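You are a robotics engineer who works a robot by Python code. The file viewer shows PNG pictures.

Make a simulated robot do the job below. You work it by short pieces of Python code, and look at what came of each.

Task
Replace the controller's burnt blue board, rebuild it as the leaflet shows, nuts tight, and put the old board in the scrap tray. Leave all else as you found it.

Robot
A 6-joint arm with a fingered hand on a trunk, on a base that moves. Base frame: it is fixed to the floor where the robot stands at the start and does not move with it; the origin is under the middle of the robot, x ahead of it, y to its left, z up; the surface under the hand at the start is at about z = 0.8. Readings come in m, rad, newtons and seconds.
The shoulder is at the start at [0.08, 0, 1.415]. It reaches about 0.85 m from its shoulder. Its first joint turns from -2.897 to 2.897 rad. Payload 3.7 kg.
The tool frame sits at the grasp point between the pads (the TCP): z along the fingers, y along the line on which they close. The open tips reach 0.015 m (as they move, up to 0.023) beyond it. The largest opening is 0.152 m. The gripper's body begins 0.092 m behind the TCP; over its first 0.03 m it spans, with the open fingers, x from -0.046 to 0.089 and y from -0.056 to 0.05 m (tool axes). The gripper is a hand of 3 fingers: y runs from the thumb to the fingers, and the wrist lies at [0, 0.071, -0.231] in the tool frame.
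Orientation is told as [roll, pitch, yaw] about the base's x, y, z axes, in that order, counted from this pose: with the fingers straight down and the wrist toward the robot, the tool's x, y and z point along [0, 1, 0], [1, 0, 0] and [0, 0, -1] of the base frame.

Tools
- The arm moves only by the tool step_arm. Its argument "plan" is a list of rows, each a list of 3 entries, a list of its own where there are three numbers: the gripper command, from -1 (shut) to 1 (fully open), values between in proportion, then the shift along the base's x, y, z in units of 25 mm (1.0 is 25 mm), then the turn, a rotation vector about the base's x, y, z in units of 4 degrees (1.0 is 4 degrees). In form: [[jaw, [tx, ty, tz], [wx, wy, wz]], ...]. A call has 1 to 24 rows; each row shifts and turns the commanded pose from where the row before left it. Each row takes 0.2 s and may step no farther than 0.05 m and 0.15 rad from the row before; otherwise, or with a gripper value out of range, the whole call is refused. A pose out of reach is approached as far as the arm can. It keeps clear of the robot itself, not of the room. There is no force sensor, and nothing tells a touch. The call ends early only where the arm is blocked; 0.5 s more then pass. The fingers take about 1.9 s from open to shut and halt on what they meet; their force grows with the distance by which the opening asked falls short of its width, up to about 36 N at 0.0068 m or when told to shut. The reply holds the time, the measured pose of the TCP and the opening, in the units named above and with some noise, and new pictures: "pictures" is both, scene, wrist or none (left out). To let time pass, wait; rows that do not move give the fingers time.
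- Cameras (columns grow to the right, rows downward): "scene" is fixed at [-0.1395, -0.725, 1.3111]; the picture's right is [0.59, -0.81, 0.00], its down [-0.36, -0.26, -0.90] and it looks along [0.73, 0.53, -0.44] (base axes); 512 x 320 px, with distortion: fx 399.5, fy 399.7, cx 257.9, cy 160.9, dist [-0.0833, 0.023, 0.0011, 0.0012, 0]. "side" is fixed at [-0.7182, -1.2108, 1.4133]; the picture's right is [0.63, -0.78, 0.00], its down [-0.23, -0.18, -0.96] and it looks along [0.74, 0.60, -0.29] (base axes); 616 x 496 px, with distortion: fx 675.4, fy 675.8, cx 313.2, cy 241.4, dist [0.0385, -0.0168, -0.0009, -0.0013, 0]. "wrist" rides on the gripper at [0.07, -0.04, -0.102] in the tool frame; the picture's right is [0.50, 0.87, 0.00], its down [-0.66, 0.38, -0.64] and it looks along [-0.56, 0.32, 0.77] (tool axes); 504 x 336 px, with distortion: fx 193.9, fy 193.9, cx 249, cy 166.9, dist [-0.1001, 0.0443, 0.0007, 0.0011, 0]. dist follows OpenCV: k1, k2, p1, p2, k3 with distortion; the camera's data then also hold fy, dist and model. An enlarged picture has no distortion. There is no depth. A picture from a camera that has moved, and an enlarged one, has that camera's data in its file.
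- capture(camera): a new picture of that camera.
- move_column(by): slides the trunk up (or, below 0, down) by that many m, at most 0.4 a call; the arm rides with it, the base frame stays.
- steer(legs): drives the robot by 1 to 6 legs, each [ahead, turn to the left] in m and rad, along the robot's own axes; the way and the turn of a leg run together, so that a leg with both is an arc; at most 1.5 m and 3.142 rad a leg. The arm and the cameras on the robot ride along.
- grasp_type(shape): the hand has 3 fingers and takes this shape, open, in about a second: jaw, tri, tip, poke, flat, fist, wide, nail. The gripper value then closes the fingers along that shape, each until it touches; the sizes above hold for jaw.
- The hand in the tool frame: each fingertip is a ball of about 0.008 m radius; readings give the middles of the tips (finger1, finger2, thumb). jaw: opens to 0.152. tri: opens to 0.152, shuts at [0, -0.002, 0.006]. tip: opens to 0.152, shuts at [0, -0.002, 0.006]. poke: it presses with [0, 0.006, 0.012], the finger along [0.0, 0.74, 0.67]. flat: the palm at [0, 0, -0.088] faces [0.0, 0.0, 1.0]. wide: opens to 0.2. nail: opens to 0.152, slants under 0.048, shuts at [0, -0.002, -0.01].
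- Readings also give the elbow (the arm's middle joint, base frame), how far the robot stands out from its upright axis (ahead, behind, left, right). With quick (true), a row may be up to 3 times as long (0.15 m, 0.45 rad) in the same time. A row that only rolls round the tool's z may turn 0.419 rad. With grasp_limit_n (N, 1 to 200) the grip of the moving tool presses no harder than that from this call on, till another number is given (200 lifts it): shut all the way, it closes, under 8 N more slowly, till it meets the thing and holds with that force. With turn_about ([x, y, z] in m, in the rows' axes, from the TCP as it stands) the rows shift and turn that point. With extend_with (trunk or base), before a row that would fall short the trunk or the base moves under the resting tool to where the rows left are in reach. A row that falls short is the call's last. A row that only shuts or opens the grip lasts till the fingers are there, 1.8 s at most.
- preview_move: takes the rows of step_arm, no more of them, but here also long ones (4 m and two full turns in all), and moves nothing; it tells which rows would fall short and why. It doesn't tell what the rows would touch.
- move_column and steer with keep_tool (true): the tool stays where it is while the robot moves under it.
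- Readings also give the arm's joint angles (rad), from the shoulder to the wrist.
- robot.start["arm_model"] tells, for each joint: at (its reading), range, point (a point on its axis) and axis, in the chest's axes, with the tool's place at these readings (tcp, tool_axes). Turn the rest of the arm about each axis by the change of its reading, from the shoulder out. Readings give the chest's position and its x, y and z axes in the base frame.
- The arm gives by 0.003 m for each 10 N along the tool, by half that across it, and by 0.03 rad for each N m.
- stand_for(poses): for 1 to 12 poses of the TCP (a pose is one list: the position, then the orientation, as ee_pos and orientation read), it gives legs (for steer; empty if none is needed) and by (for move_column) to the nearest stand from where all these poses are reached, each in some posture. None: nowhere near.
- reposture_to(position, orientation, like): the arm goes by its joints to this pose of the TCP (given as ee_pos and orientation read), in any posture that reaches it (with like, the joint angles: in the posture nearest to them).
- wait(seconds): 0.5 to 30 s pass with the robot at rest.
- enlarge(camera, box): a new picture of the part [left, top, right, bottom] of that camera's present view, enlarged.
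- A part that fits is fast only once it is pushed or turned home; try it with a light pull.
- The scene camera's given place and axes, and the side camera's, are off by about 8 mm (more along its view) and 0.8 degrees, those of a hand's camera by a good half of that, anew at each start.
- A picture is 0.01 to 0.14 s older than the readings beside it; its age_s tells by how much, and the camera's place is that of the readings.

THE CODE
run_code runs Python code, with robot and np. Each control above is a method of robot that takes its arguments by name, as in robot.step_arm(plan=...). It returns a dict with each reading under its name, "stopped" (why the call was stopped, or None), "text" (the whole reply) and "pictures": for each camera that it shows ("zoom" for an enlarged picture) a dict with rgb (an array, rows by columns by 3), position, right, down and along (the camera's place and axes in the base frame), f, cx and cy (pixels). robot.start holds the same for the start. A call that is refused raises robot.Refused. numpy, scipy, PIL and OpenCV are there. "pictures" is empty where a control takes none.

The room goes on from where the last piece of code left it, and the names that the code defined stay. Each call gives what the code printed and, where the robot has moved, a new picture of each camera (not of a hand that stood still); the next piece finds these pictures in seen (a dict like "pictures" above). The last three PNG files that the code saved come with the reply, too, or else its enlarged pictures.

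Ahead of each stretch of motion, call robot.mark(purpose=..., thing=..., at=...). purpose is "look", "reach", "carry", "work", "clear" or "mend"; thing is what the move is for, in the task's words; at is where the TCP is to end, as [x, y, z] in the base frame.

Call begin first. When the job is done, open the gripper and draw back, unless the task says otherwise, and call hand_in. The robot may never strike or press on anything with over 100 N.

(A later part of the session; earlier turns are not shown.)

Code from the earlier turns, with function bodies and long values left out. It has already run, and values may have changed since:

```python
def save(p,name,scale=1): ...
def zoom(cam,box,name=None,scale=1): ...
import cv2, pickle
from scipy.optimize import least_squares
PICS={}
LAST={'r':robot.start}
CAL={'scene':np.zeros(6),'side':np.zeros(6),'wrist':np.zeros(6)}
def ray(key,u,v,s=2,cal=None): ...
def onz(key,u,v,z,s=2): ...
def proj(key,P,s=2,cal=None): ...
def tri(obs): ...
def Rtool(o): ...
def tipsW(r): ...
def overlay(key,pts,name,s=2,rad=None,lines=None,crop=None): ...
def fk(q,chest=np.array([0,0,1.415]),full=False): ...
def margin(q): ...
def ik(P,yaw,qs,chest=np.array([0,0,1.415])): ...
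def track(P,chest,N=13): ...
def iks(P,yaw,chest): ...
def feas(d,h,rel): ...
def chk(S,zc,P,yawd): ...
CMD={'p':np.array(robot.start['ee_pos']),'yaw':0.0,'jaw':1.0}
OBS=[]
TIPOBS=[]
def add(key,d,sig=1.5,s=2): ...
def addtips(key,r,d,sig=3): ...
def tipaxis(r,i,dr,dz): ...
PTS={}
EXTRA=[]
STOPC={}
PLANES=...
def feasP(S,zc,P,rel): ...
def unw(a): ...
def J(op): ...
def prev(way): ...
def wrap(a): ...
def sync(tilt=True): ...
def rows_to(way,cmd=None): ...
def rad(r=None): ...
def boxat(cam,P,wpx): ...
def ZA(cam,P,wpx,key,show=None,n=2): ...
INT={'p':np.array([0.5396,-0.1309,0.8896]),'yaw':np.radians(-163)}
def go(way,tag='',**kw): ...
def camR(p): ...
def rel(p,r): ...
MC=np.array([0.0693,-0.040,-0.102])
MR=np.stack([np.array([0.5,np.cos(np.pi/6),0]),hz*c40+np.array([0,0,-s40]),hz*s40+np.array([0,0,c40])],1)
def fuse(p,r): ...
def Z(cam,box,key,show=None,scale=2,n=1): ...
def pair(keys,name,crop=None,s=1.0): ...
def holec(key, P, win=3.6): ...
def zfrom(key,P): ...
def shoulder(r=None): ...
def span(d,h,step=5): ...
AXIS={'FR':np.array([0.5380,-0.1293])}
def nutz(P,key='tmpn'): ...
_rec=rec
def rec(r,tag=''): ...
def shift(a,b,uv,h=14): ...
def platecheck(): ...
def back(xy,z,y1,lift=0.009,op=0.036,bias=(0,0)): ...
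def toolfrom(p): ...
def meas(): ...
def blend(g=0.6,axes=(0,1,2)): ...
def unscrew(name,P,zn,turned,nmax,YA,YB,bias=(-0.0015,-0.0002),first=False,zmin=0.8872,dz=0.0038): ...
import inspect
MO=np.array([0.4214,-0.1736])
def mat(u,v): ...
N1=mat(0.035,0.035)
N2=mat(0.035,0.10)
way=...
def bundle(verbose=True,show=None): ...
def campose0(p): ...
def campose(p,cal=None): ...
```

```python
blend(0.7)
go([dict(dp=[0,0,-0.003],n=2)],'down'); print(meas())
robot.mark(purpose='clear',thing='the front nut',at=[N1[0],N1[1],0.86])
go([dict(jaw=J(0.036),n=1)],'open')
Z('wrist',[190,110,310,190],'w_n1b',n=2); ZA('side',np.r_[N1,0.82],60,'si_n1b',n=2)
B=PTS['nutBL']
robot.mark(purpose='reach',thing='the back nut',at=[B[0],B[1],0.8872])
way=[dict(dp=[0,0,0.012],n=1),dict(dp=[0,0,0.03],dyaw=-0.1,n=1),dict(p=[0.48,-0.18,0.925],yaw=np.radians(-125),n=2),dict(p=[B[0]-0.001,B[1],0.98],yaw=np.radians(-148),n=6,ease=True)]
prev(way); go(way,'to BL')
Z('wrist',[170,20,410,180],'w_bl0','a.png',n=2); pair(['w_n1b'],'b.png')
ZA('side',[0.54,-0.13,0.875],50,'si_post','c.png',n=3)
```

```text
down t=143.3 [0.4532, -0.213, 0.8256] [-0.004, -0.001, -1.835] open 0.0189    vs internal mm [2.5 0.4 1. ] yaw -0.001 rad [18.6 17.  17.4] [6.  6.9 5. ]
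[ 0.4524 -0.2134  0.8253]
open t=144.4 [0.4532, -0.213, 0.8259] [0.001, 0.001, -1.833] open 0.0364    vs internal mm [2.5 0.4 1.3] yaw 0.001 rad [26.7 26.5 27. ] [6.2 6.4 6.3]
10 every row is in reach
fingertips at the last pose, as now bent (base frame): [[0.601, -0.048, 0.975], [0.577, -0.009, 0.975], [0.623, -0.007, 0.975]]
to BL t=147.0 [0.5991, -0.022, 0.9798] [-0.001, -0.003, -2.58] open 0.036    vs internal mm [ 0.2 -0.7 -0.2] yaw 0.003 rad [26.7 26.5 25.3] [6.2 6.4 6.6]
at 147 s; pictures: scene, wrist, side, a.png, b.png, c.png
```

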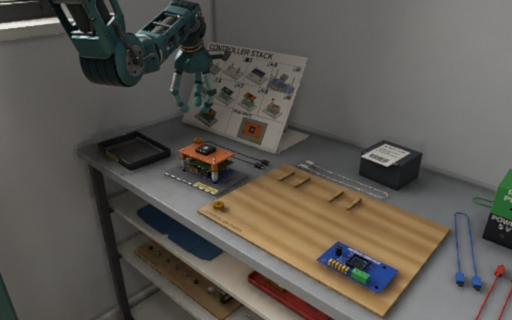

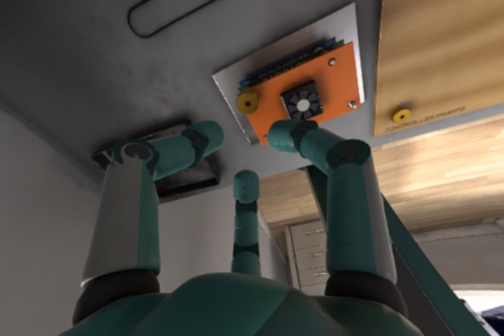

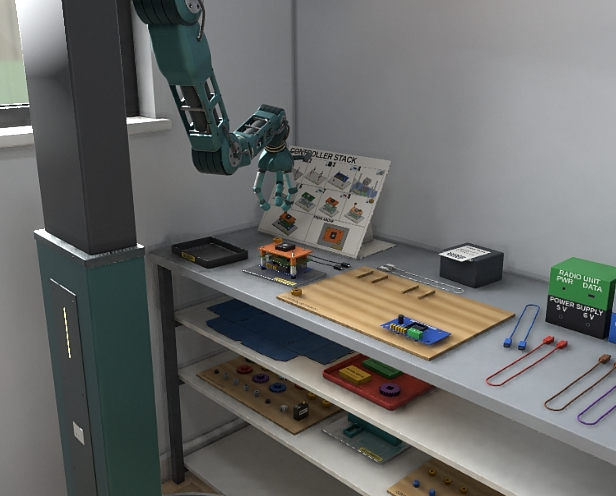

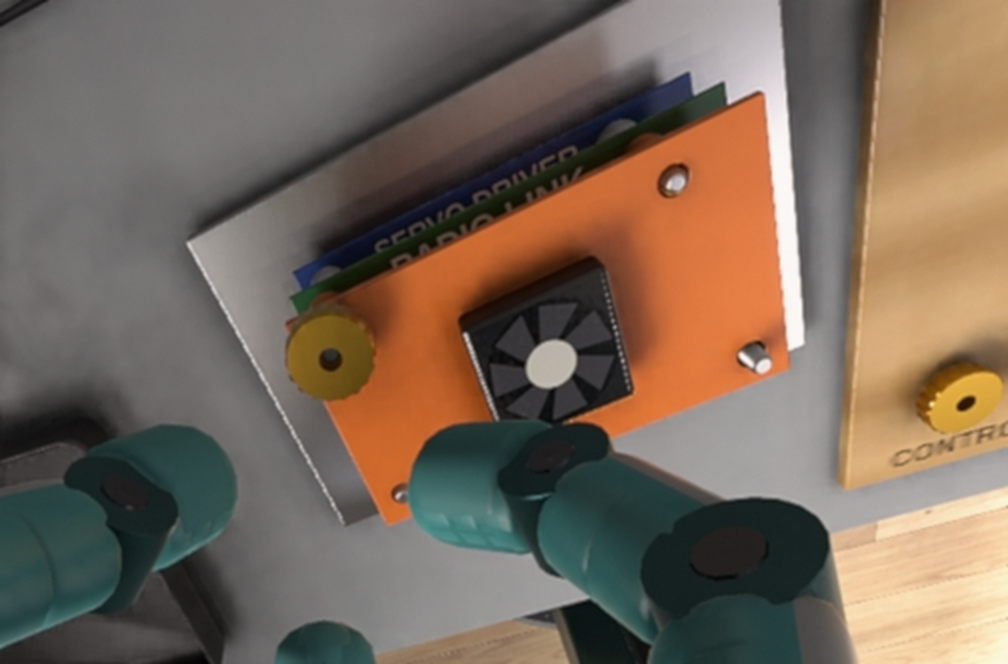

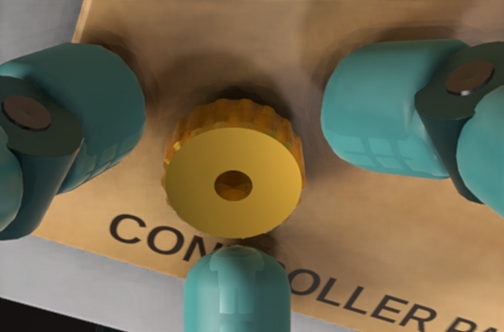

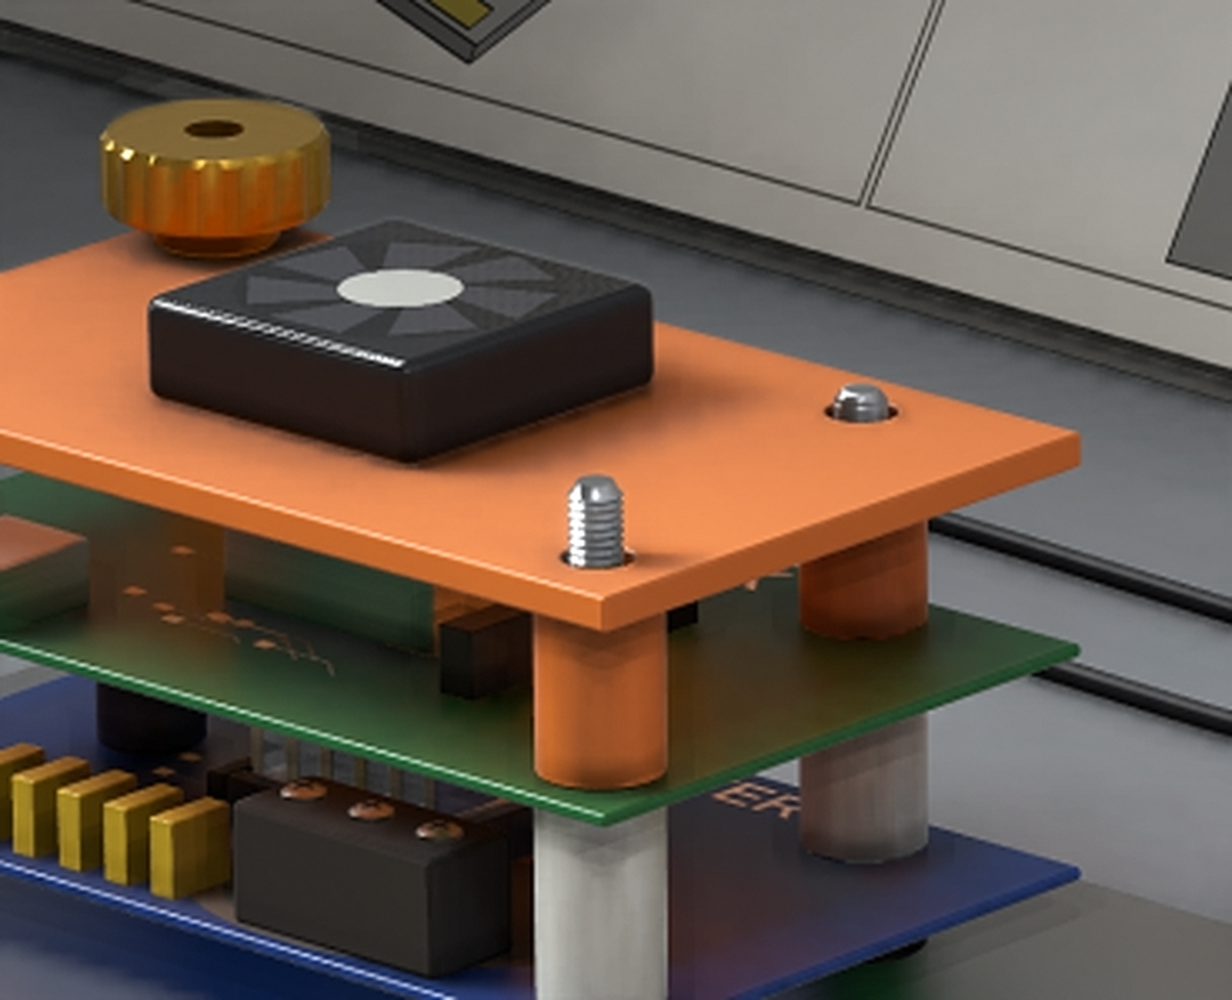

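```python
add('w_bl0',dict(nutBL=(330,359),pBR=(677,184),pFR=(761,365),plFL=(343,525),plFR=(804,346),plBL=(188,243),matFL=(846,489),nut1=(966,403),bBR=(690,73),bBL=(293,272),gBR=(724,83)))
add('si_post',dict(nutBL=(213,128),pFR=(596,479),pBR=(861,387)))
add('w1',dict(plBL=(76,191))); add('w2',dict(plBL=(88,171))); add('w_n1b',dict(nut1=(233,186),tC=(126,228),tO=(163,240)),s=1)
PLANES[2].append('plBL'); PLANES[4].append('bBL')
bundle(show=['nut','p','b'])
r=robot.move_column(by=-0.070); CMD['p'][2]-=0.070; INT['p'][2]-=0.070; _rec(r,'col')
B=PTS['nutBL']; blend(0.7)
Z('wrist',[160,60,340,180],'w_bl1',n=2); overlay('w_bl1',[B],'a.png',s=1.5)
for y in(-25,-20): prev([dict(p=[B[0],B[1],0.888]),dict(yaw=np.radians(y),w=0.15)])
prev([dict(p=[B[0],B[1],0.897]),dict(yaw=np.radians(-25),w=0.15)])
```

```text
cost 42.6 n 188
scene [ 2.7 -3.   6.9 -2.2 20.2  6. ] sd [1.6 1.8 2.5 1.9 1.8 1.9]
side [-0.5  0.3  6.8 -1.1  4.2  5.6] sd [2.7 2.3 4.6 1.4 1.7 1.6]
wrist [ 1.7  0.8 -6.6 -2.4  0.   0.5] sd [0.7 1.  1.  2.2 2.6 2. ]
bBR [ 0.6038 -0.1419  0.8192] [0.6 0.6 1.3]
bFL [ 0.5346 -0.0087  0.8192] [1.  1.2 1.3]
bFR [ 0.5292 -0.138   0.8192] [0.6 0.7 1.3]
nut1 [ 0.4541 -0.2119  0.8231] [1.7 0.8 2.4]
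nutBL [ 0.5997 -0.0218  0.882 ] [0.7 0.8 1.2]
nutFR [ 0.5392 -0.1292  0.8819] [0.5 0.6 1.2]
pBR [ 0.5957 -0.1187  0.8715] [0.6 0.6 1.2]
pFL [ 0.5441 -0.0189  0.8712] [0.7 0.8 1.2]
pFR [ 0.5396 -0.1291  0.8775] [0.6 0.6 1.2]
plBL [0.6321 0.0163 0.8077] [0.8 0.9 1.3]
plBR [ 0.6233 -0.1735  0.8078] [1.  0.8 1.3]
plFL [0.5037 0.0219 0.8077] [0.7 1.  1.3]
plFR [ 0.4962 -0.1669  0.8077] [0.5 0.6 1.3]
col t=148.4 pos [ 0.5995 -0.0208  0.9106] ori [-0.001 -0.001 -2.58 ] err mm [0.6 0.5 0.6] dyaw 0.003 open 0.036 stopped None
   q [-0.443, 0.33, 0.0, 1.541, 0.199, -1.203, 2.845] chest [0.0726, -0.1546, 1.4092] tips [[0.0235, 0.0127, 0.0062], [-0.0229, 0.0133, 0.0064], [0.0003, -0.0253, 0.0066]]
16 every row is in reach
fingertips at the last pose, as now bent (base frame): [[0.622, -0.007, 0.882], [0.602, -0.048, 0.882], [0.577, -0.011, 0.882]]
16 every row is in reach
fingertips at the last pose, as now bent (base frame): [[0.62, -0.005, 0.882], [0.605, -0.048, 0.882], [0.576, -0.013, 0.882]]
16 every row is in reach
fingertips at the last pose, as now bent (base frame): [[0.622, -0.007, 0.891], [0.602, -0.048, 0.891], [0.577, -0.011, 0.891]]
at 148 s; pictures: scene, wrist, side, a.png
```

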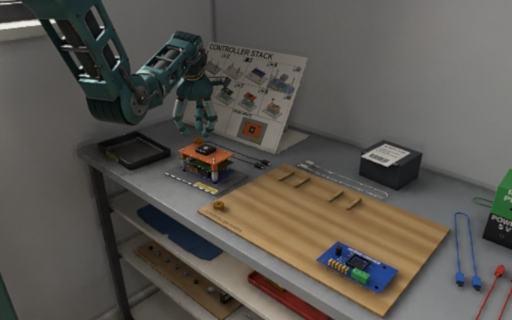

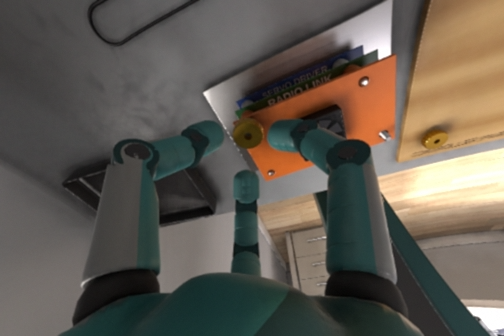

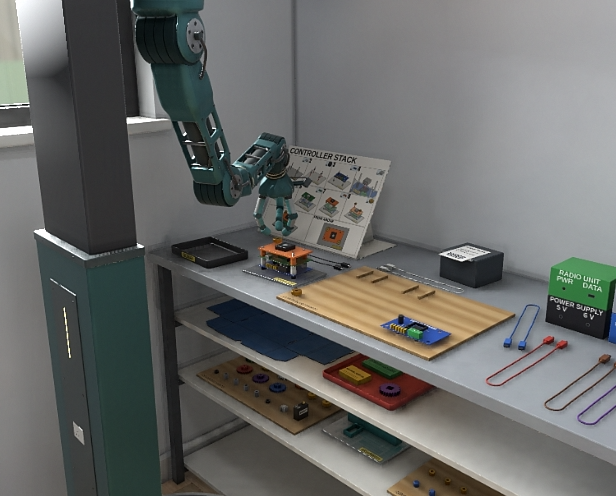

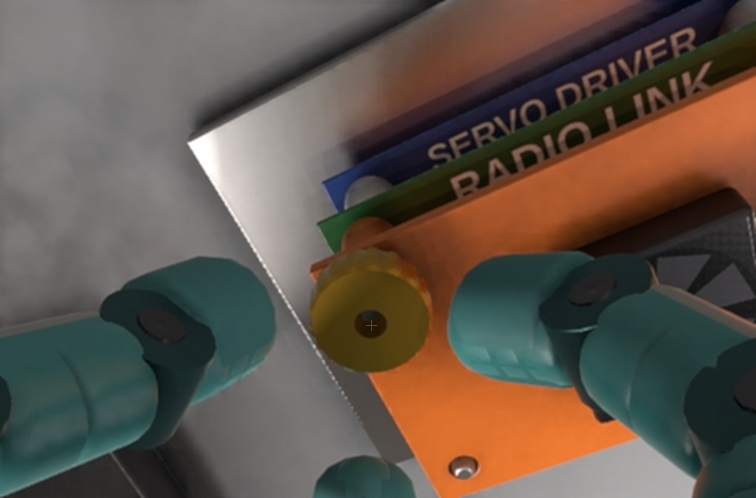

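```python
def tool_of(key):
    # corrected camera expressed in the tool frame
    c=CAL['wrist']; return MC+MR@c[:3], MR@cv2.Rodrigues(c[3:])[0]
def tray_(key,u,v,s=2):
    p=PICS[key]; o,R=tool_of(key); u=(u+.5)/s-.5; v=(v+.5)/s-.5
    d=R@np.array([(u-p['cx'])/p['f'],(v-p['cy'])/p['f'],1]); return o,d/np.linalg.norm(d)
def nut_in_hand(key='wh',guess=0.004):
    Z('wrist',[190,110,310,190],key,n=2); p=PICS[key]
    o,R=campose(p); ot,Rt=tool_of(key); P=o+R@(Rt.T@(np.array([0,0,guess])-ot))
    uv,sc=holec(key,P); o,d=tray_(key,*uv,1)
    t=-(o[:2]@d[:2])/(d[:2]@d[:2]); Q=o+t*d
    return np.round(Q*1000,1)
add('w_bl1',dict(nutBL=(370,323),plBL=(188,142),bBL=(322,181),pFL=(463,470)),s=1.5)
AXIS['BL']=B[:2]+[-0.0004,-0.0001]
YA2,YB2=np.radians(-146),np.radians(-21)
go([dict(p=[*AXIS['BL'],0.895],yaw=YA2,jaw=J(0.034),n=2),dict(z=0.8868,n=2),dict(n=1)],'down'); print(meas())
go([dict(jaw=-1,n=1)],'grip',grasp_limit_n=16); print(meas(),nut_in_hand())
zb,l=nutz(B,'snb0'); print(zb,l); pair(['snb0','wh'],'a.png')
```

```text
down t=149.7 [0.6005, -0.0233, 0.8855] [-0.002, -0.005, -2.549] open 0.0332    vs internal mm [ 1.2 -1.4 -1.3] yaw -0.001 rad [25.9 25.5 24.9] [5.8 5.8 5.8]
[ 0.5999 -0.0224  0.8859]
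grip t=151.3 [0.6007, -0.0232, 0.885] [-0.002, -0.005, -2.547] open 0.0204    vs internal mm [ 1.4 -1.3 -1.8] yaw 0.001 rad [17.9 18.6 17.8] [6.2 5.9 5.9]
[ 0.6001 -0.0222  0.8855] [-0.3 -0.6  4.7]
0.8818056463163839 6.033339470403235e-05
at 151 s; pictures: scene, wrist, side, a.png
```

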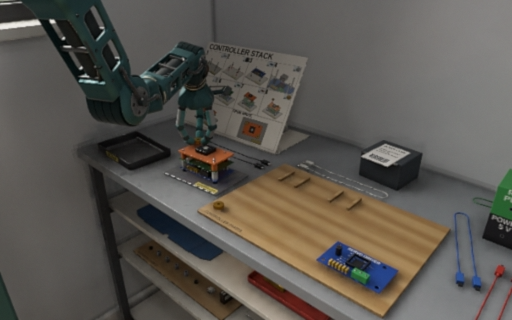

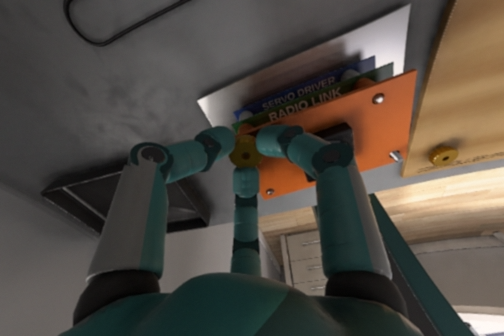

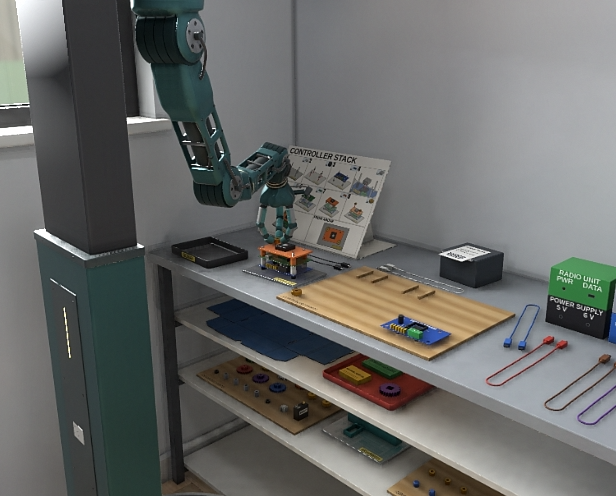

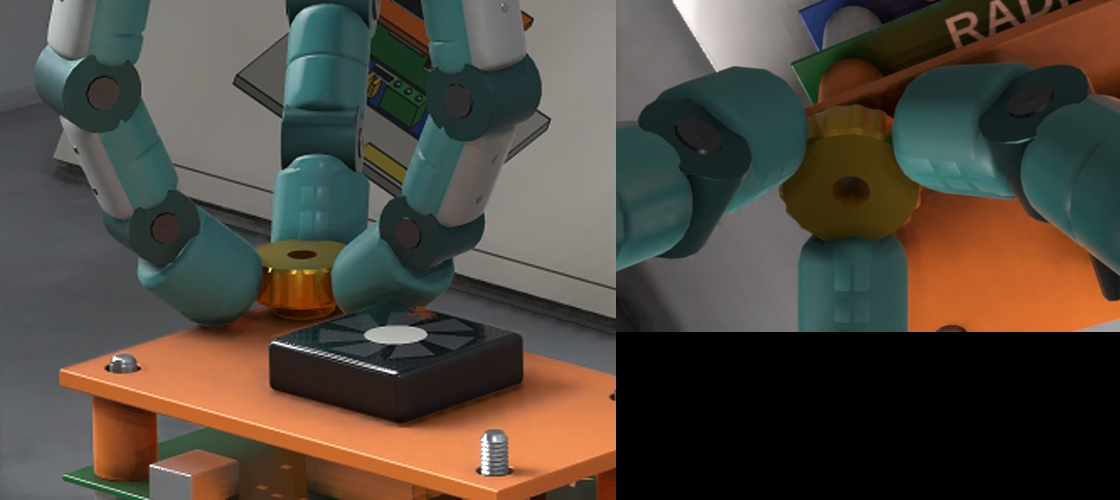

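```python
robot.mark(purpose='work',thing='unscrew the back nut',at=[B[0],B[1],0.889])
go([dict(dyaw=np.radians(60),dp=[0,0,0.0016],w=0.13),dict(yaw=YB2,w=0.15)],'stroke'); print(meas(),nut_in_hand())
z1,l=nutz(B,'sn'); print('rise %.2f lat %.2f'%((z1-zb)*1000,l*1000)); zb0=zb; zb=z1; tb=125
def unscrew(name,P,zn,turned,nmax,YA,YB,bias=(-0.0005,0),zmin=0.8868,dz=0.0038,z0=None):
    xy=AXIS[name]
    for k in range(nmax):
        zg=max(zn+dz,zmin)
        go(back(xy,zg,YA,bias=bias,lift=max(0.004,0.8965-zg),op=0.034),'regrip',grasp_limit_n=12); e=blend(0.4,(2,)); print('     err',np.round(e*1000,1),'nut in hand',nut_in_hand())
        go([dict(p=[xy[0],xy[1],CMD['p'][2]+0.001],yaw=YB,w=0.15)],'stroke')
        z1,l=nutz(np.r_[P[:2],zn+0.0003],'sn'); turned+=round(np.degrees(YB-YA)); print('turned',turned,'nut z %.2f rise %.2f lat %.2f'%(z1*1000,(z1-zn)*1000,l*1000),nut_in_hand())
        rise=z1-zn; zn=z1
        if abs(rise-(YB-YA)/2/np.pi*0.001)>0.00015 or rad()[0].mean()<16.5 or (z0 and zn-z0>0.00395): break
    return zn,turned
if z1-zb0>0.0002: zb,tb=unscrew('BL',B,zb,tb,2,YA2,YB2)
pair(['sn','wh'],'a.png'); platecheck()
```

```text
stroke t=155.2 [0.6, -0.0218, 0.8879] [-0.001, 0.006, -0.364] open 0.0193    vs internal mm [ 0.7  0.1 -0.5] yaw 0.003 rad [17.9 18.6 16.5] [6.2 5.6 5.8]
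[ 0.599  -0.0216  0.8877] [-0.3 -0.6  4.9]
rise 0.34 lat 0.01
regrip t=159.3 [0.6006, -0.0227, 0.8875] [0.002, 0.0, -2.549] open 0.0218    vs internal mm [ 1.8 -0.8  0.7] yaw -0.001 rad [18.8 18.6 18.6] [6.  5.6 5.2]
     err [ 0.6 -0.5  0.6] nut in hand [-0.3 -0.6  6.7]
stroke t=162.8 [0.5991, -0.0224, 0.8881] [0.006, 0.005, -0.366] open 0.0216    vs internal mm [-0.2 -0.5  0.1] yaw 0.001 rad [18.9 18.6 17.9] [4.9 5.6 6.2]
turned 250 nut z 882.49 rise 0.34 lat 0.01 [-0.1 -0.2  6.3]
regrip t=167.3 [0.5988, -0.0213, 0.8872] [0.001, -0.002, -2.546] open 0.0207    vs internal mm [0.  0.6 0.4] yaw 0.002 rad [19.7 17.1 17.9] [6.  6.  6.2]
     err [-1.4  0.4  0.5] nut in hand [0.1 0.2 8.7]
stroke t=171.0 [0.5997, -0.0231, 0.8879] [-0.001, 0.004, -0.367] open 0.0207    vs internal mm [ 0.4 -1.2 -0.1] yaw -0.000 rad [19.7 17.1 16.5] [6.  6.  6.1]
turned 375 nut z 882.84 rise 0.35 lat 0.02 [0.2 0.3 7.6]
plate shift px (0.42 mm each) [[-0.22, 0.08, 0.98], [-0.38, -0.04, 0.91], [-0.11, -0.02, 0.98]]
at 171 s; pictures: scene, wrist, side, a.png
```

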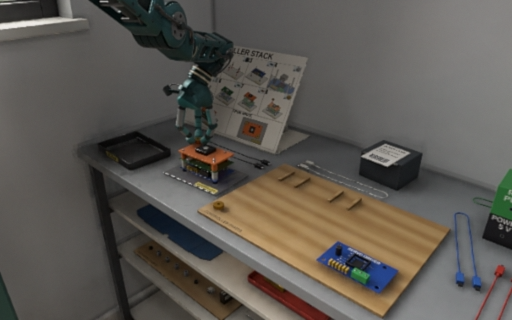

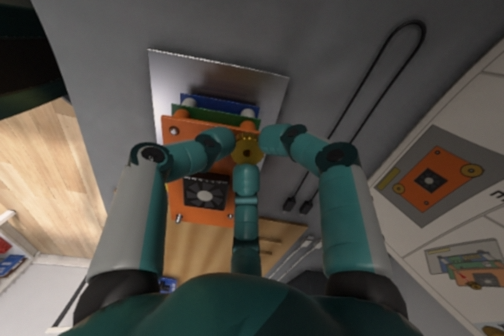

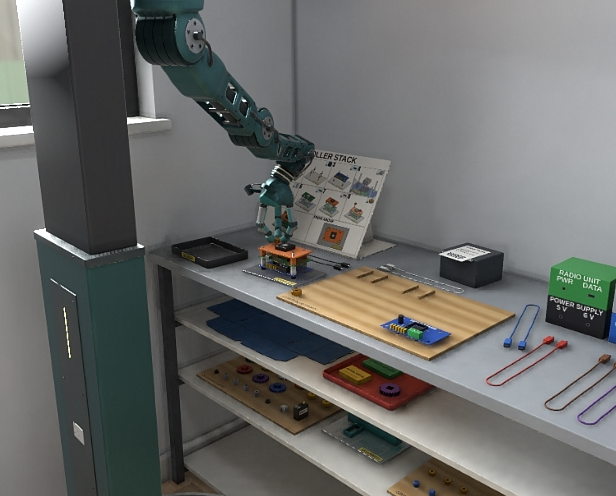

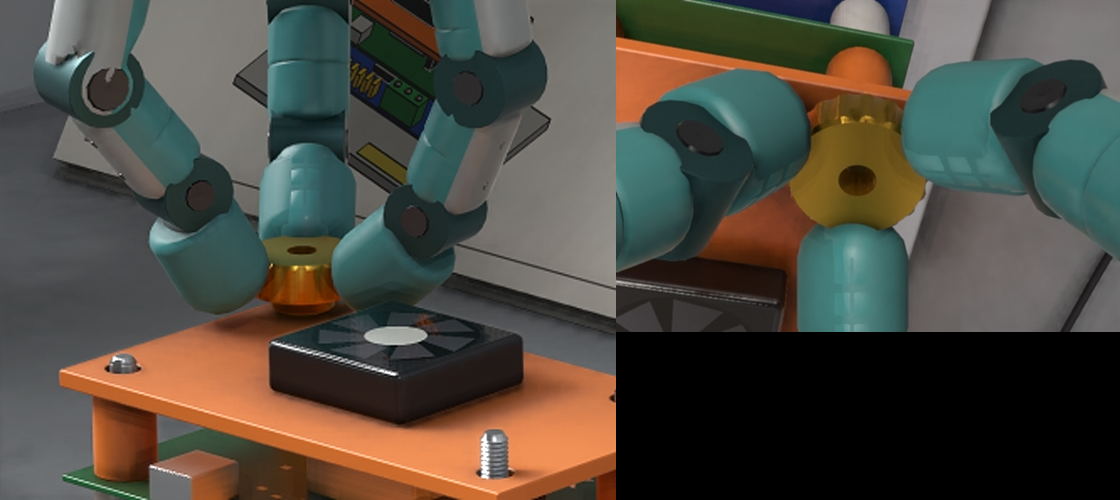

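```python
zb,tb=unscrew('BL',B,zb,tb,4,YA2,YB2,zmin=0.8858,dz=0.003,z0=zb0,bias=(0,0))
pair(['sn','wh'],'a.png')
```

```text
regrip t=175.3 [0.5986, -0.0219, 0.8879] [0.004, 0.002, -2.545] open 0.0197    vs internal mm [-0.7 -0.   2.1] yaw 0.003 rad [18.7 17.1 19.9] [5.5 6.  6.1]
     err [-1.   0.4  2.2] nut in hand [-0.4 -0.7  7.5]
stroke t=178.8 [0.5985, -0.022, 0.8881] [0.002, 0.003, -0.364] open 0.0204    vs internal mm [-0.8 -0.1  0.4] yaw 0.003 rad [18.7 18.  16.7] [5.5 5.9 5.8]
turned 500 nut z 883.15 rise 0.31 lat 0.00 [-0.  -0.   6.1]
regrip t=182.9 [0.5991, -0.0223, 0.8867] [0.004, 0.002, -2.552] open 0.0197    vs internal mm [-0.2 -0.4  0.6] yaw -0.004 rad [20.2 18.  18.6] [5.6 5.9 7.7]
     err [-0.7  0.3  0.5] nut in hand [-0.2 -0.4  6.7]
stroke t=186.4 [0.6001, -0.0225, 0.8875] [0.003, 0.004, -0.365] open 0.02    vs internal mm [ 0.8 -0.6  0.1] yaw 0.002 rad [18.6 18.  17.9] [6.  5.9 6.4]
turned 625 nut z 883.49 rise 0.34 lat 0.00 [-0.1 -0.1  5.3]
regrip t=190.6 [0.5989, -0.0223, 0.8855] [0.0, 0.002, -2.547] open 0.0204    vs internal mm [-0.4 -0.4 -1. ] yaw 0.001 rad [18.6 18.  17.9] [6.  5.9 6.4]
     err [-0.7 -0.4  0.4] nut in hand [-0.2 -0.3  5.6]
stroke t=194.2 [0.5988, -0.0226, 0.8879] [0.003, 0.005, -0.37] open 0.0201    vs internal mm [-0.5 -0.7  0.3] yaw -0.003 rad [18.5 18.  17.9] [7.3 5.9 6.4]
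turned 750 nut z 883.82 rise 0.33 lat -0.00 [-0.1 -0.2  5.6]
regrip t=198.4 [0.5986, -0.0212, 0.8874] [0.006, 0.003, -2.549] open 0.0213    vs internal mm [-0.7  0.7  0.6] yaw -0.001 rad [19.2 18.  17.9] [5.9 6.1 6.4]
     err [-1.3  0.8  0.6] nut in hand [-0.2 -0.3  7. ]
stroke t=202.1 [0.5996, -0.0232, 0.8878] [0.005, 0.004, -0.367] open 0.0214    vs internal mm [ 0.3 -1.3 -0.3] yaw -0.000 rad [18.1 18.  17.9] [5.4 6.1 6.4]
turned 875 nut z 884.23 rise 0.41 lat 0.02 [-0.  -0.   6.5]
at 202 s; pictures: scene, wrist, side, a.png
```

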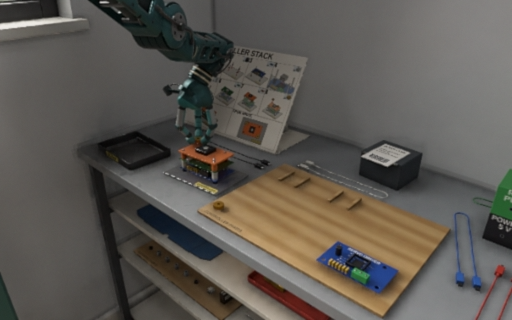

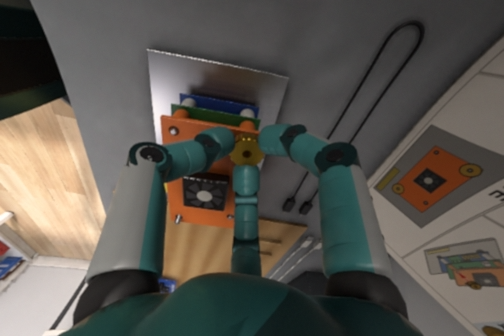

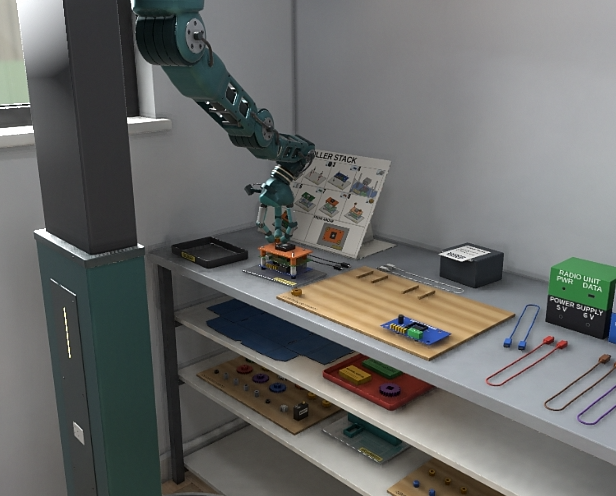

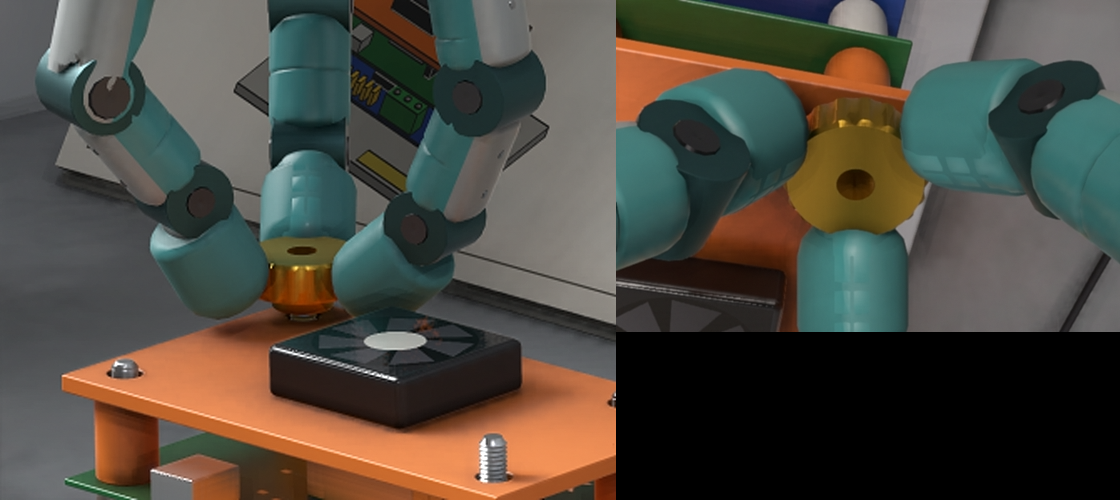

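```python
zb,tb=unscrew('BL',B,zb,tb,5,YA2,YB2,zmin=0.8858,dz=0.003,z0=zb0,bias=(0.0004,-0.0002))
pair(['sn','wh'],'a.png'); print(zb-zb0)
```

```text
regrip t=206.2 [0.5986, -0.0228, 0.8896] [0.001, 0.003, -2.547] open 0.0215    vs internal mm [-1.1 -0.7  2.4] yaw 0.001 rad [18.1 18.8 17.9] [5.4 5.6 6.4]
     err [-0.9 -0.2  1.8] nut in hand [-0.3 -0.5  7.6]
stroke t=209.6 [0.5981, -0.0228, 0.89] [0.007, 0.001, -0.369] open 0.0204    vs internal mm [-1.2 -0.9  1.1] yaw -0.002 rad [18.1 18.8 17.2] [5.4 5.6 6.2]
turned 1000 nut z 884.58 rise 0.35 lat 0.02 [-0.1 -0.1  6.1]
regrip t=213.7 [0.5999, -0.0226, 0.8884] [0.001, 0.004, -2.549] open 0.021    vs internal mm [ 0.2 -0.5  0.8] yaw -0.001 rad [18.1 18.8 18. ] [5.4 5.6 5.5]
     err [ 0.1 -0.6  0.8] nut in hand [-0.3 -0.6  6. ]
stroke t=217.2 [0.5989, -0.0221, 0.8886] [0.002, -0.001, -0.368] open 0.0212    vs internal mm [-0.4 -0.2 -0.3] yaw -0.001 rad [18.1 18.8 18. ] [5.4 5.6 5.5]
turned 1125 nut z 884.83 rise 0.24 lat -0.01 [-0.3 -0.6  5.9]
regrip t=221.2 [0.6001, -0.0237, 0.8897] [0.003, -0.001, -2.552] open 0.0203    vs internal mm [ 0.4 -1.6  1.9] yaw -0.004 rad [17.5 19.6 19.5] [6.5 5.9 6.3]
     err [ 0.1 -1.   1.9] nut in hand [-0.6 -1.1  5.5]
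stroke t=224.7 [0.5991, -0.0224, 0.8891] [0.0, 0.008, -0.368] open 0.0205    vs internal mm [-0.2 -0.5 -0.5] yaw -0.001 rad [17.5 18.7 17.8] [6.5 6.2 5.8]
turned 1250 nut z 885.17 rise 0.34 lat -0.01 [-0.4 -0.7  5.9]
regrip t=228.7 [0.6003, -0.0233, 0.8887] [-0.002, 0.003, -2.544] open 0.0194    vs internal mm [ 0.6 -1.2  0.5] yaw 0.004 rad [17.5 19.  17.8] [6.5 6.3 5.8]
     err [ 0.1 -1.   1. ] nut in hand [-0.5 -0.9  5. ]
stroke t=232.3 [0.5992, -0.0217, 0.8902] [0.008, 0.003, -0.365] open 0.0194    vs internal mm [-0.1  0.2  0.6] yaw 0.002 rad [17.5 18.1 17.8] [6.5 5.  5.8]
turned 1375 nut z 885.49 rise 0.32 lat -0.00 [-0.3 -0.6  5.3]
regrip t=236.7 [0.6003, -0.0226, 0.8906] [0.003, 0.0, -2.549] open 0.023    vs internal mm [ 0.6 -0.5  2.1] yaw -0.001 rad [17.5 20.  19.1] [6.5 6.  5.1]
     err [ 0.  -1.4  1.6] nut in hand [-0.6 -1.1  5. ]
stroke t=240.2 [0.6009, -0.0217, 0.8895] [0.0, 0.005, -0.364] open 0.023    vs internal mm [ 1.6  0.2 -0.6] yaw 0.003 rad [17.  18.3 17.3] [5.  5.8 5.1]
turned 1500 nut z 885.84 rise 0.35 lat 0.11 [-0.6 -1.1  5.9]
0.00403767540262856
at 240 s; pictures: scene, wrist, side, a.png
```

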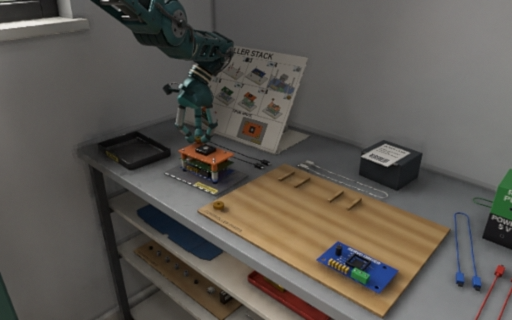

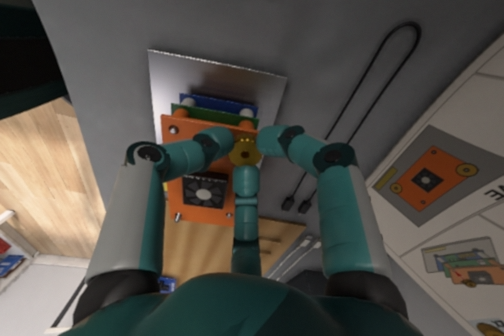

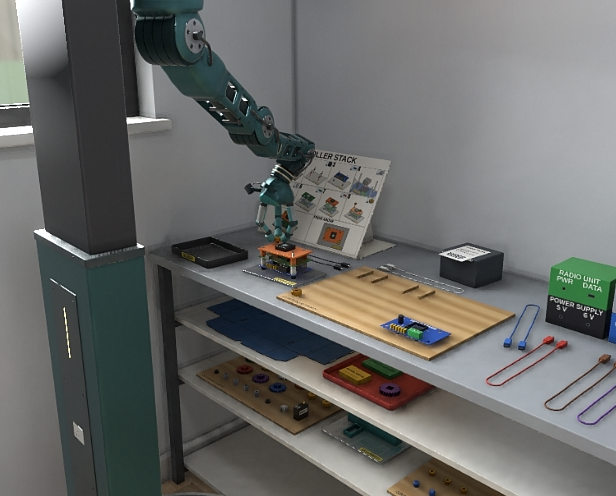

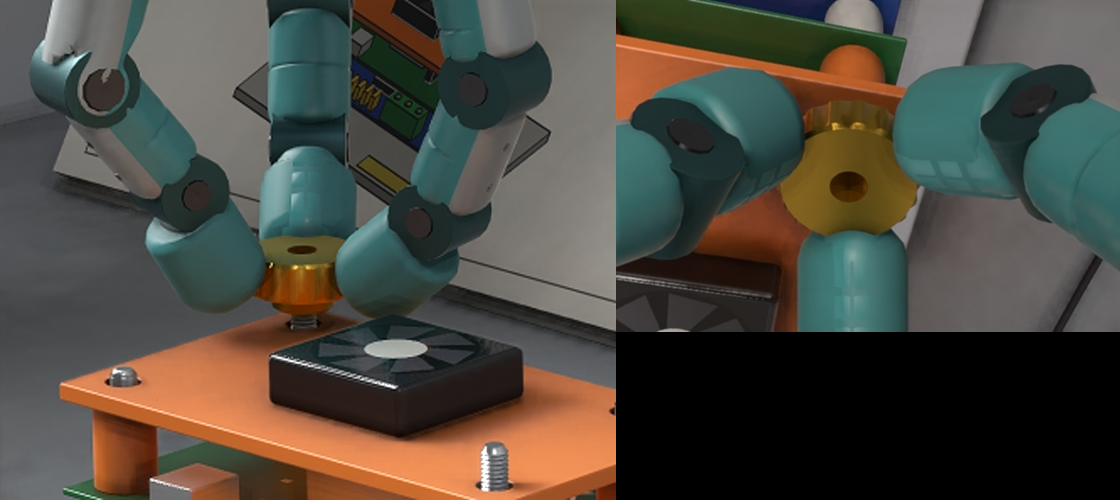

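```python
p_before=meas()
go([dict(dp=[0,0,0.0025],n=2)],'pull'); print(meas()-p_before)
z1,l=nutz(np.r_[B[:2],zb+0.001],'sn2'); print('nut z %.2f rise %.2f lat %.2f'%(z1*1000,(z1-zb)*1000,l*1000),nut_in_hand())
pair(['sn','sn2'],'a.png')
```

```text
pull t=241.2 [0.6005, -0.0219, 0.8906] [-0.002, 0.005, -0.369] open 0.0227    vs internal mm [ 1.2 -0.  -2. ] yaw -0.002 rad [17.8 18.3 17.3] [5.9 5.8 5.1]
[-0.0003 -0.0009  0.0003]
nut z 885.89 rise 0.05 lat 0.18 [-0.6 -1.1  6.2]
at 241 s; pictures: scene, wrist, side, a.png
```

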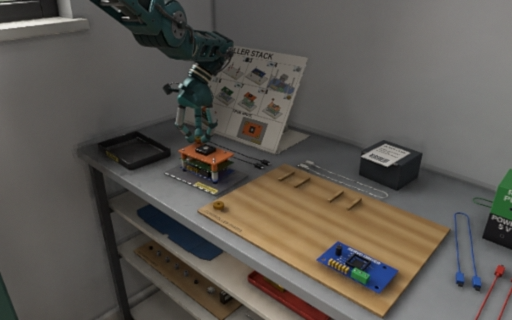

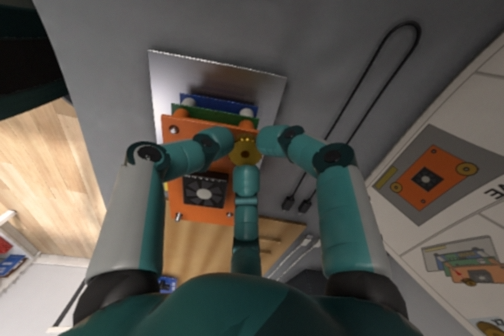

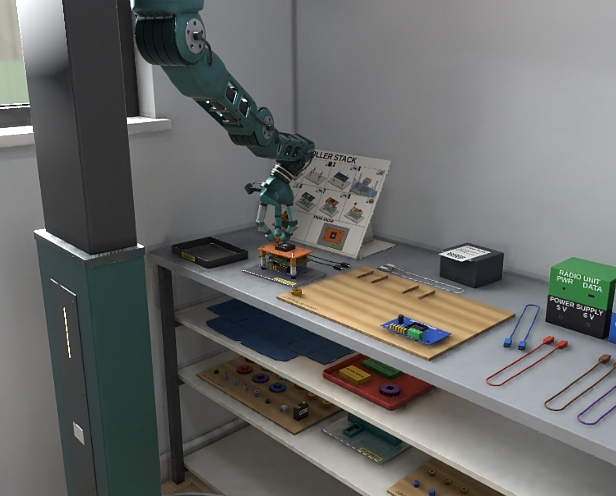

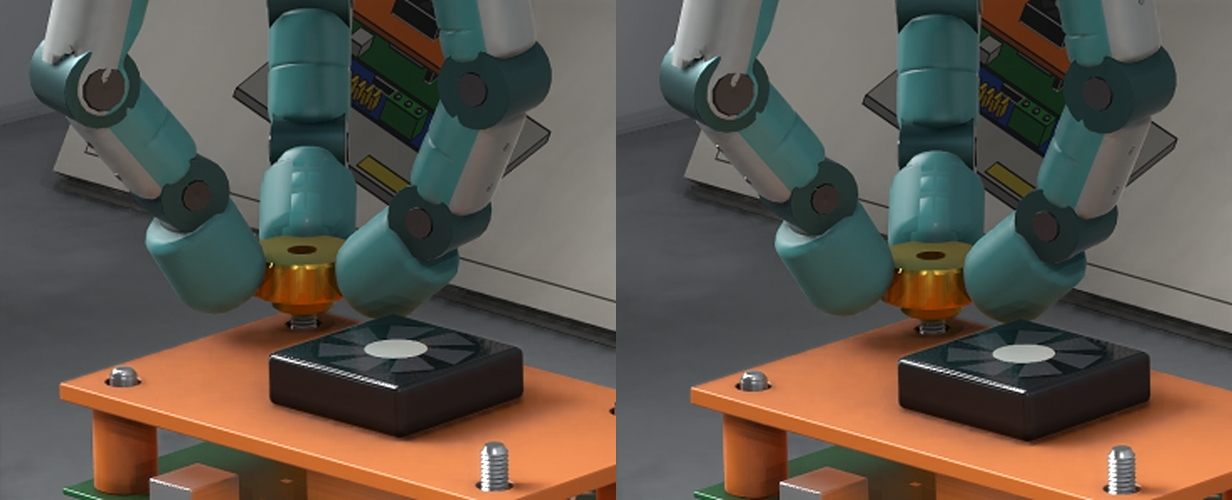

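```python
CMD['p'][2]-=0.0; 
go(back(AXIS['BL'],zb+0.0015,YA2,bias=(0.0,0.0),lift=0.007,op=0.034),'regrip'); print(meas(),nut_in_hand()); blend(0.5)
go([dict(yaw=np.radians(-100),dp=[0,0,0.001],w=0.15),dict(yaw=np.radians(-85),dp=[0,0,0.003],n=2)],'stroke'); print(meas())
z1,l=nutz(np.r_[B[:2],zb+0.002],'sn2'); print('nut z %.2f rise %.2f lat %.2f'%(z1*1000,(z1-zb)*1000,l*1000),nut_in_hand())
pair(['sn2','wh'],'a.png')
```

```text
regrip t=245.6 [0.6002, -0.0219, 0.8875] [-0.001, 0.001, -2.548] open 0.0208    vs internal mm [ 0.9 -0.   0.2] yaw 0.000 rad [18.3 18.3 18.6] [6.3 5.8 6.1]
[ 0.5995 -0.0217  0.8874] [-0.2 -0.3  3.7]
stroke t=247.6 [0.6003, -0.0235, 0.8925] [0.003, -0.003, -1.485] open 0.0219    vs internal mm [ 0.9 -1.7  1.1] yaw -0.001 rad [14.3 14.9 15.6] [4.9 5.  3.4]
[ 0.6    -0.0228  0.8927]
nut z 889.91 rise 4.07 lat -4.00 [-0.7 -1.3  2.7]
at 248 s; pictures: scene, wrist, side, a.png
```

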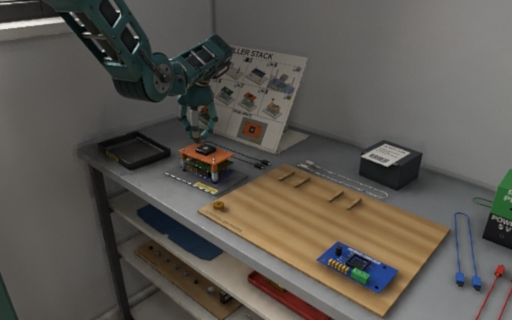

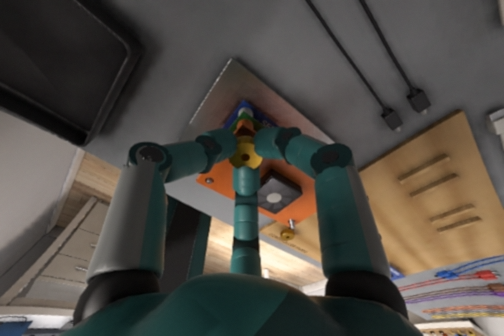

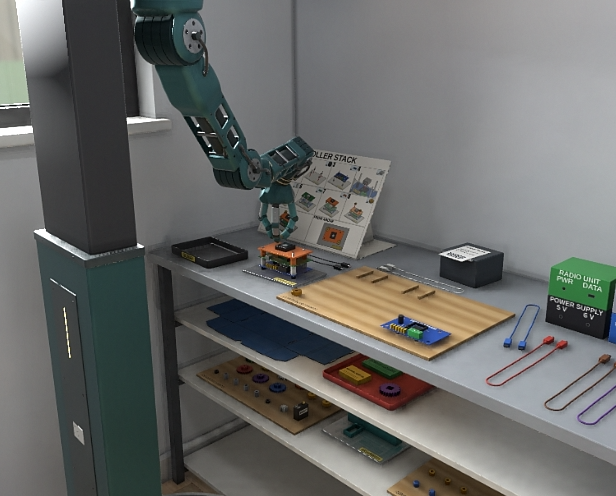

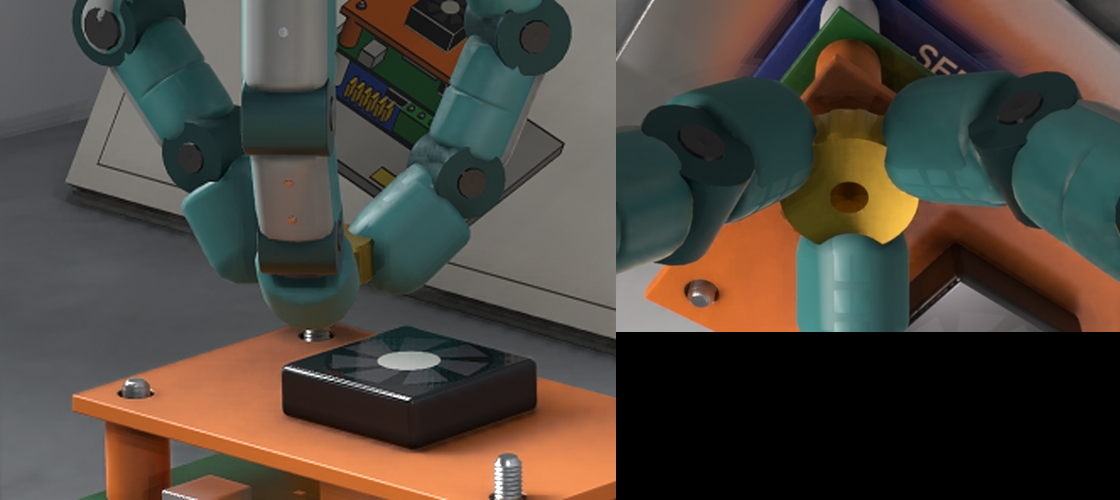

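```python
blend(0.8)
robot.mark(purpose='carry',thing='the back nut to the parts mat',at=[N2[0],N2[1],0.825])
way=[dict(dp=[0,0,0.008],n=1),dict(dp=[0,0,0.012],dyaw=-0.12,n=1),dict(p=[0.56,-0.10,0.92],yaw=np.radians(-115),n=3),dict(p=[0.49,-0.21,0.905],yaw=np.radians(-125),n=4),dict(p=[N2[0],N2[1],0.848],yaw=np.radians(-130),n=4),dict(z=0.829,n=2)]
prev(way); go(way,'carry',grasp_limit_n=8); print(meas(),nut_in_hand())
ZA('side',np.r_[N2,0.82],60,'si_n2',n=2); pair(['si_n2','wh'],'a.png')
```

```text
15 every row is in reach
fingertips at the last pose, as now bent (base frame): [[0.449, -0.292, 0.823], [0.429, -0.275, 0.823], [0.454, -0.265, 0.824]]
carry t=251.1 [0.4431, -0.2768, 0.8278] [0.001, 0.002, -2.267] open 0.0205    vs internal mm [-0.   0.5 -1.2] yaw 0.002 rad [14.3 16.1 15.3] [4.9 5.  5.3]
[ 0.4424 -0.2773  0.8277] [-0.5 -0.9  4.2]
at 251 s; pictures: scene, wrist, side, a.png
```

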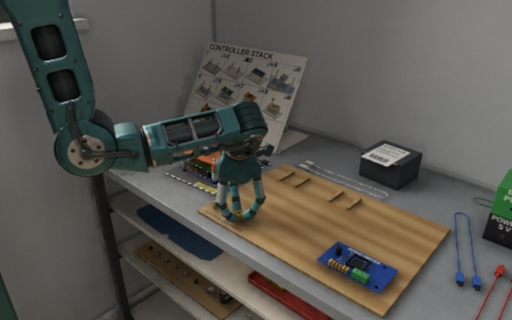

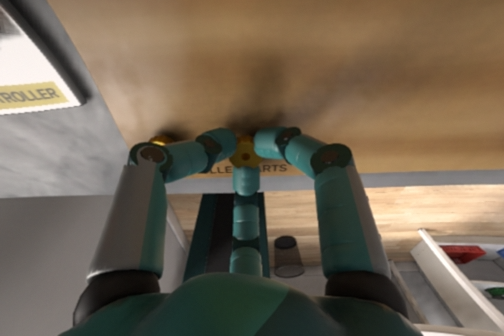

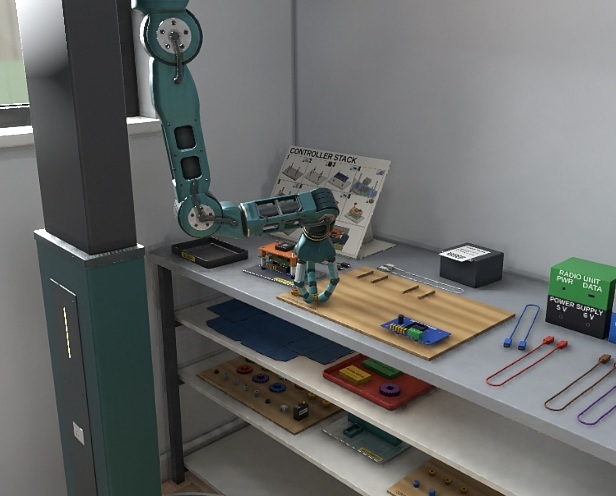

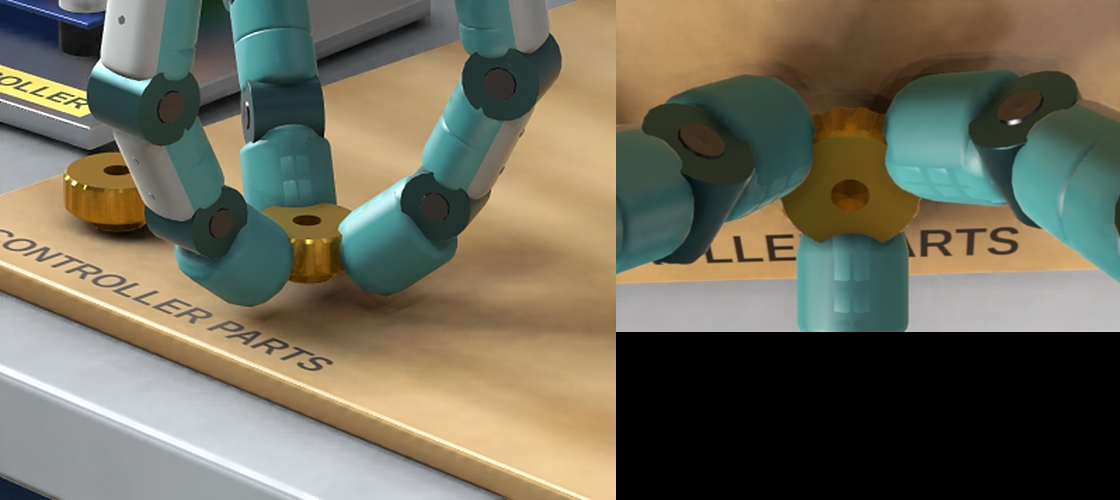

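```python
blend(0.7)
go([dict(dp=[0,0,-0.0032],n=2)],'down')
robot.mark(purpose='clear',thing='the back nut',at=[N2[0],N2[1],0.86])
go([dict(jaw=J(0.036),n=1)],'open'); print(meas())
Z('wrist',[190,110,310,190],'w_n2b',n=2)
TH=np.radians(-2.35); BX=np.array([np.cos(TH),np.sin(TH)]); BY=np.array([-BX[1],BX[0]])
C=(PTS['pFR'][:2]+PTS['nutBL'][:2])/2; G=C+0.0157*BX; YG=TH-np.radians(120); print(C,G)
robot.mark(purpose='reach',thing='the orange top board',at=[G[0],G[1],0.869])
way=[dict(dp=[0,0,0.012],n=1),dict(dp=[0.003,0.005,0.03],n=1),dict(p=[0.485,-0.22,0.915],jaw=J(0.124),n=2),dict(p=[G[0],G[1],0.918],yaw=YG,n=5,ease=True),dict(z=0.90,n=2)]
prev(way); go(way,'above orange'); print(meas())
Z('wrist',[60,10,440,263],'w_o0','a.png',n=2)
Z('side',[240,215,343,298],'si_o0',n=2); save(PICS['si_o0'],'b.png',1.5)
```

```text
down t=252.0 [0.4425, -0.2766, 0.8251] [0.001, 0.002, -2.267] open 0.0204    vs internal mm [-0.1  0.7  0.2] yaw 0.001 rad [14.3 16.1 15.3] [4.9 5.  5.3]
open t=253.2 [0.4425, -0.2766, 0.8254] [0.001, 0.002, -2.267] open 0.036    vs internal mm [-0.1  0.7  0.5] yaw 0.001 rad [26.1 26.  25.9] [5.5 6.2 6.4]
[ 0.4422 -0.2764  0.8252]
[ 0.5696 -0.0754] [ 0.5853 -0.0761]
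11 every row is in reach
fingertips at the last pose, as now bent (base frame): [[0.598, -0.099, 0.894], [0.561, -0.076, 0.894], [0.601, -0.054, 0.894]]
above orange t=255.9 [0.587, -0.0769, 0.9021] [0.004, 0.002, -2.141] open 0.1208    vs internal mm [ 1.7 -0.8  2.1] yaw -0.006 rad [70.9 69.5 70.3] [5.9 6.9 6.2]
[ 0.5863 -0.0761  0.9025]
at 256 s; pictures: scene, wrist, side, a.png, b.png
```

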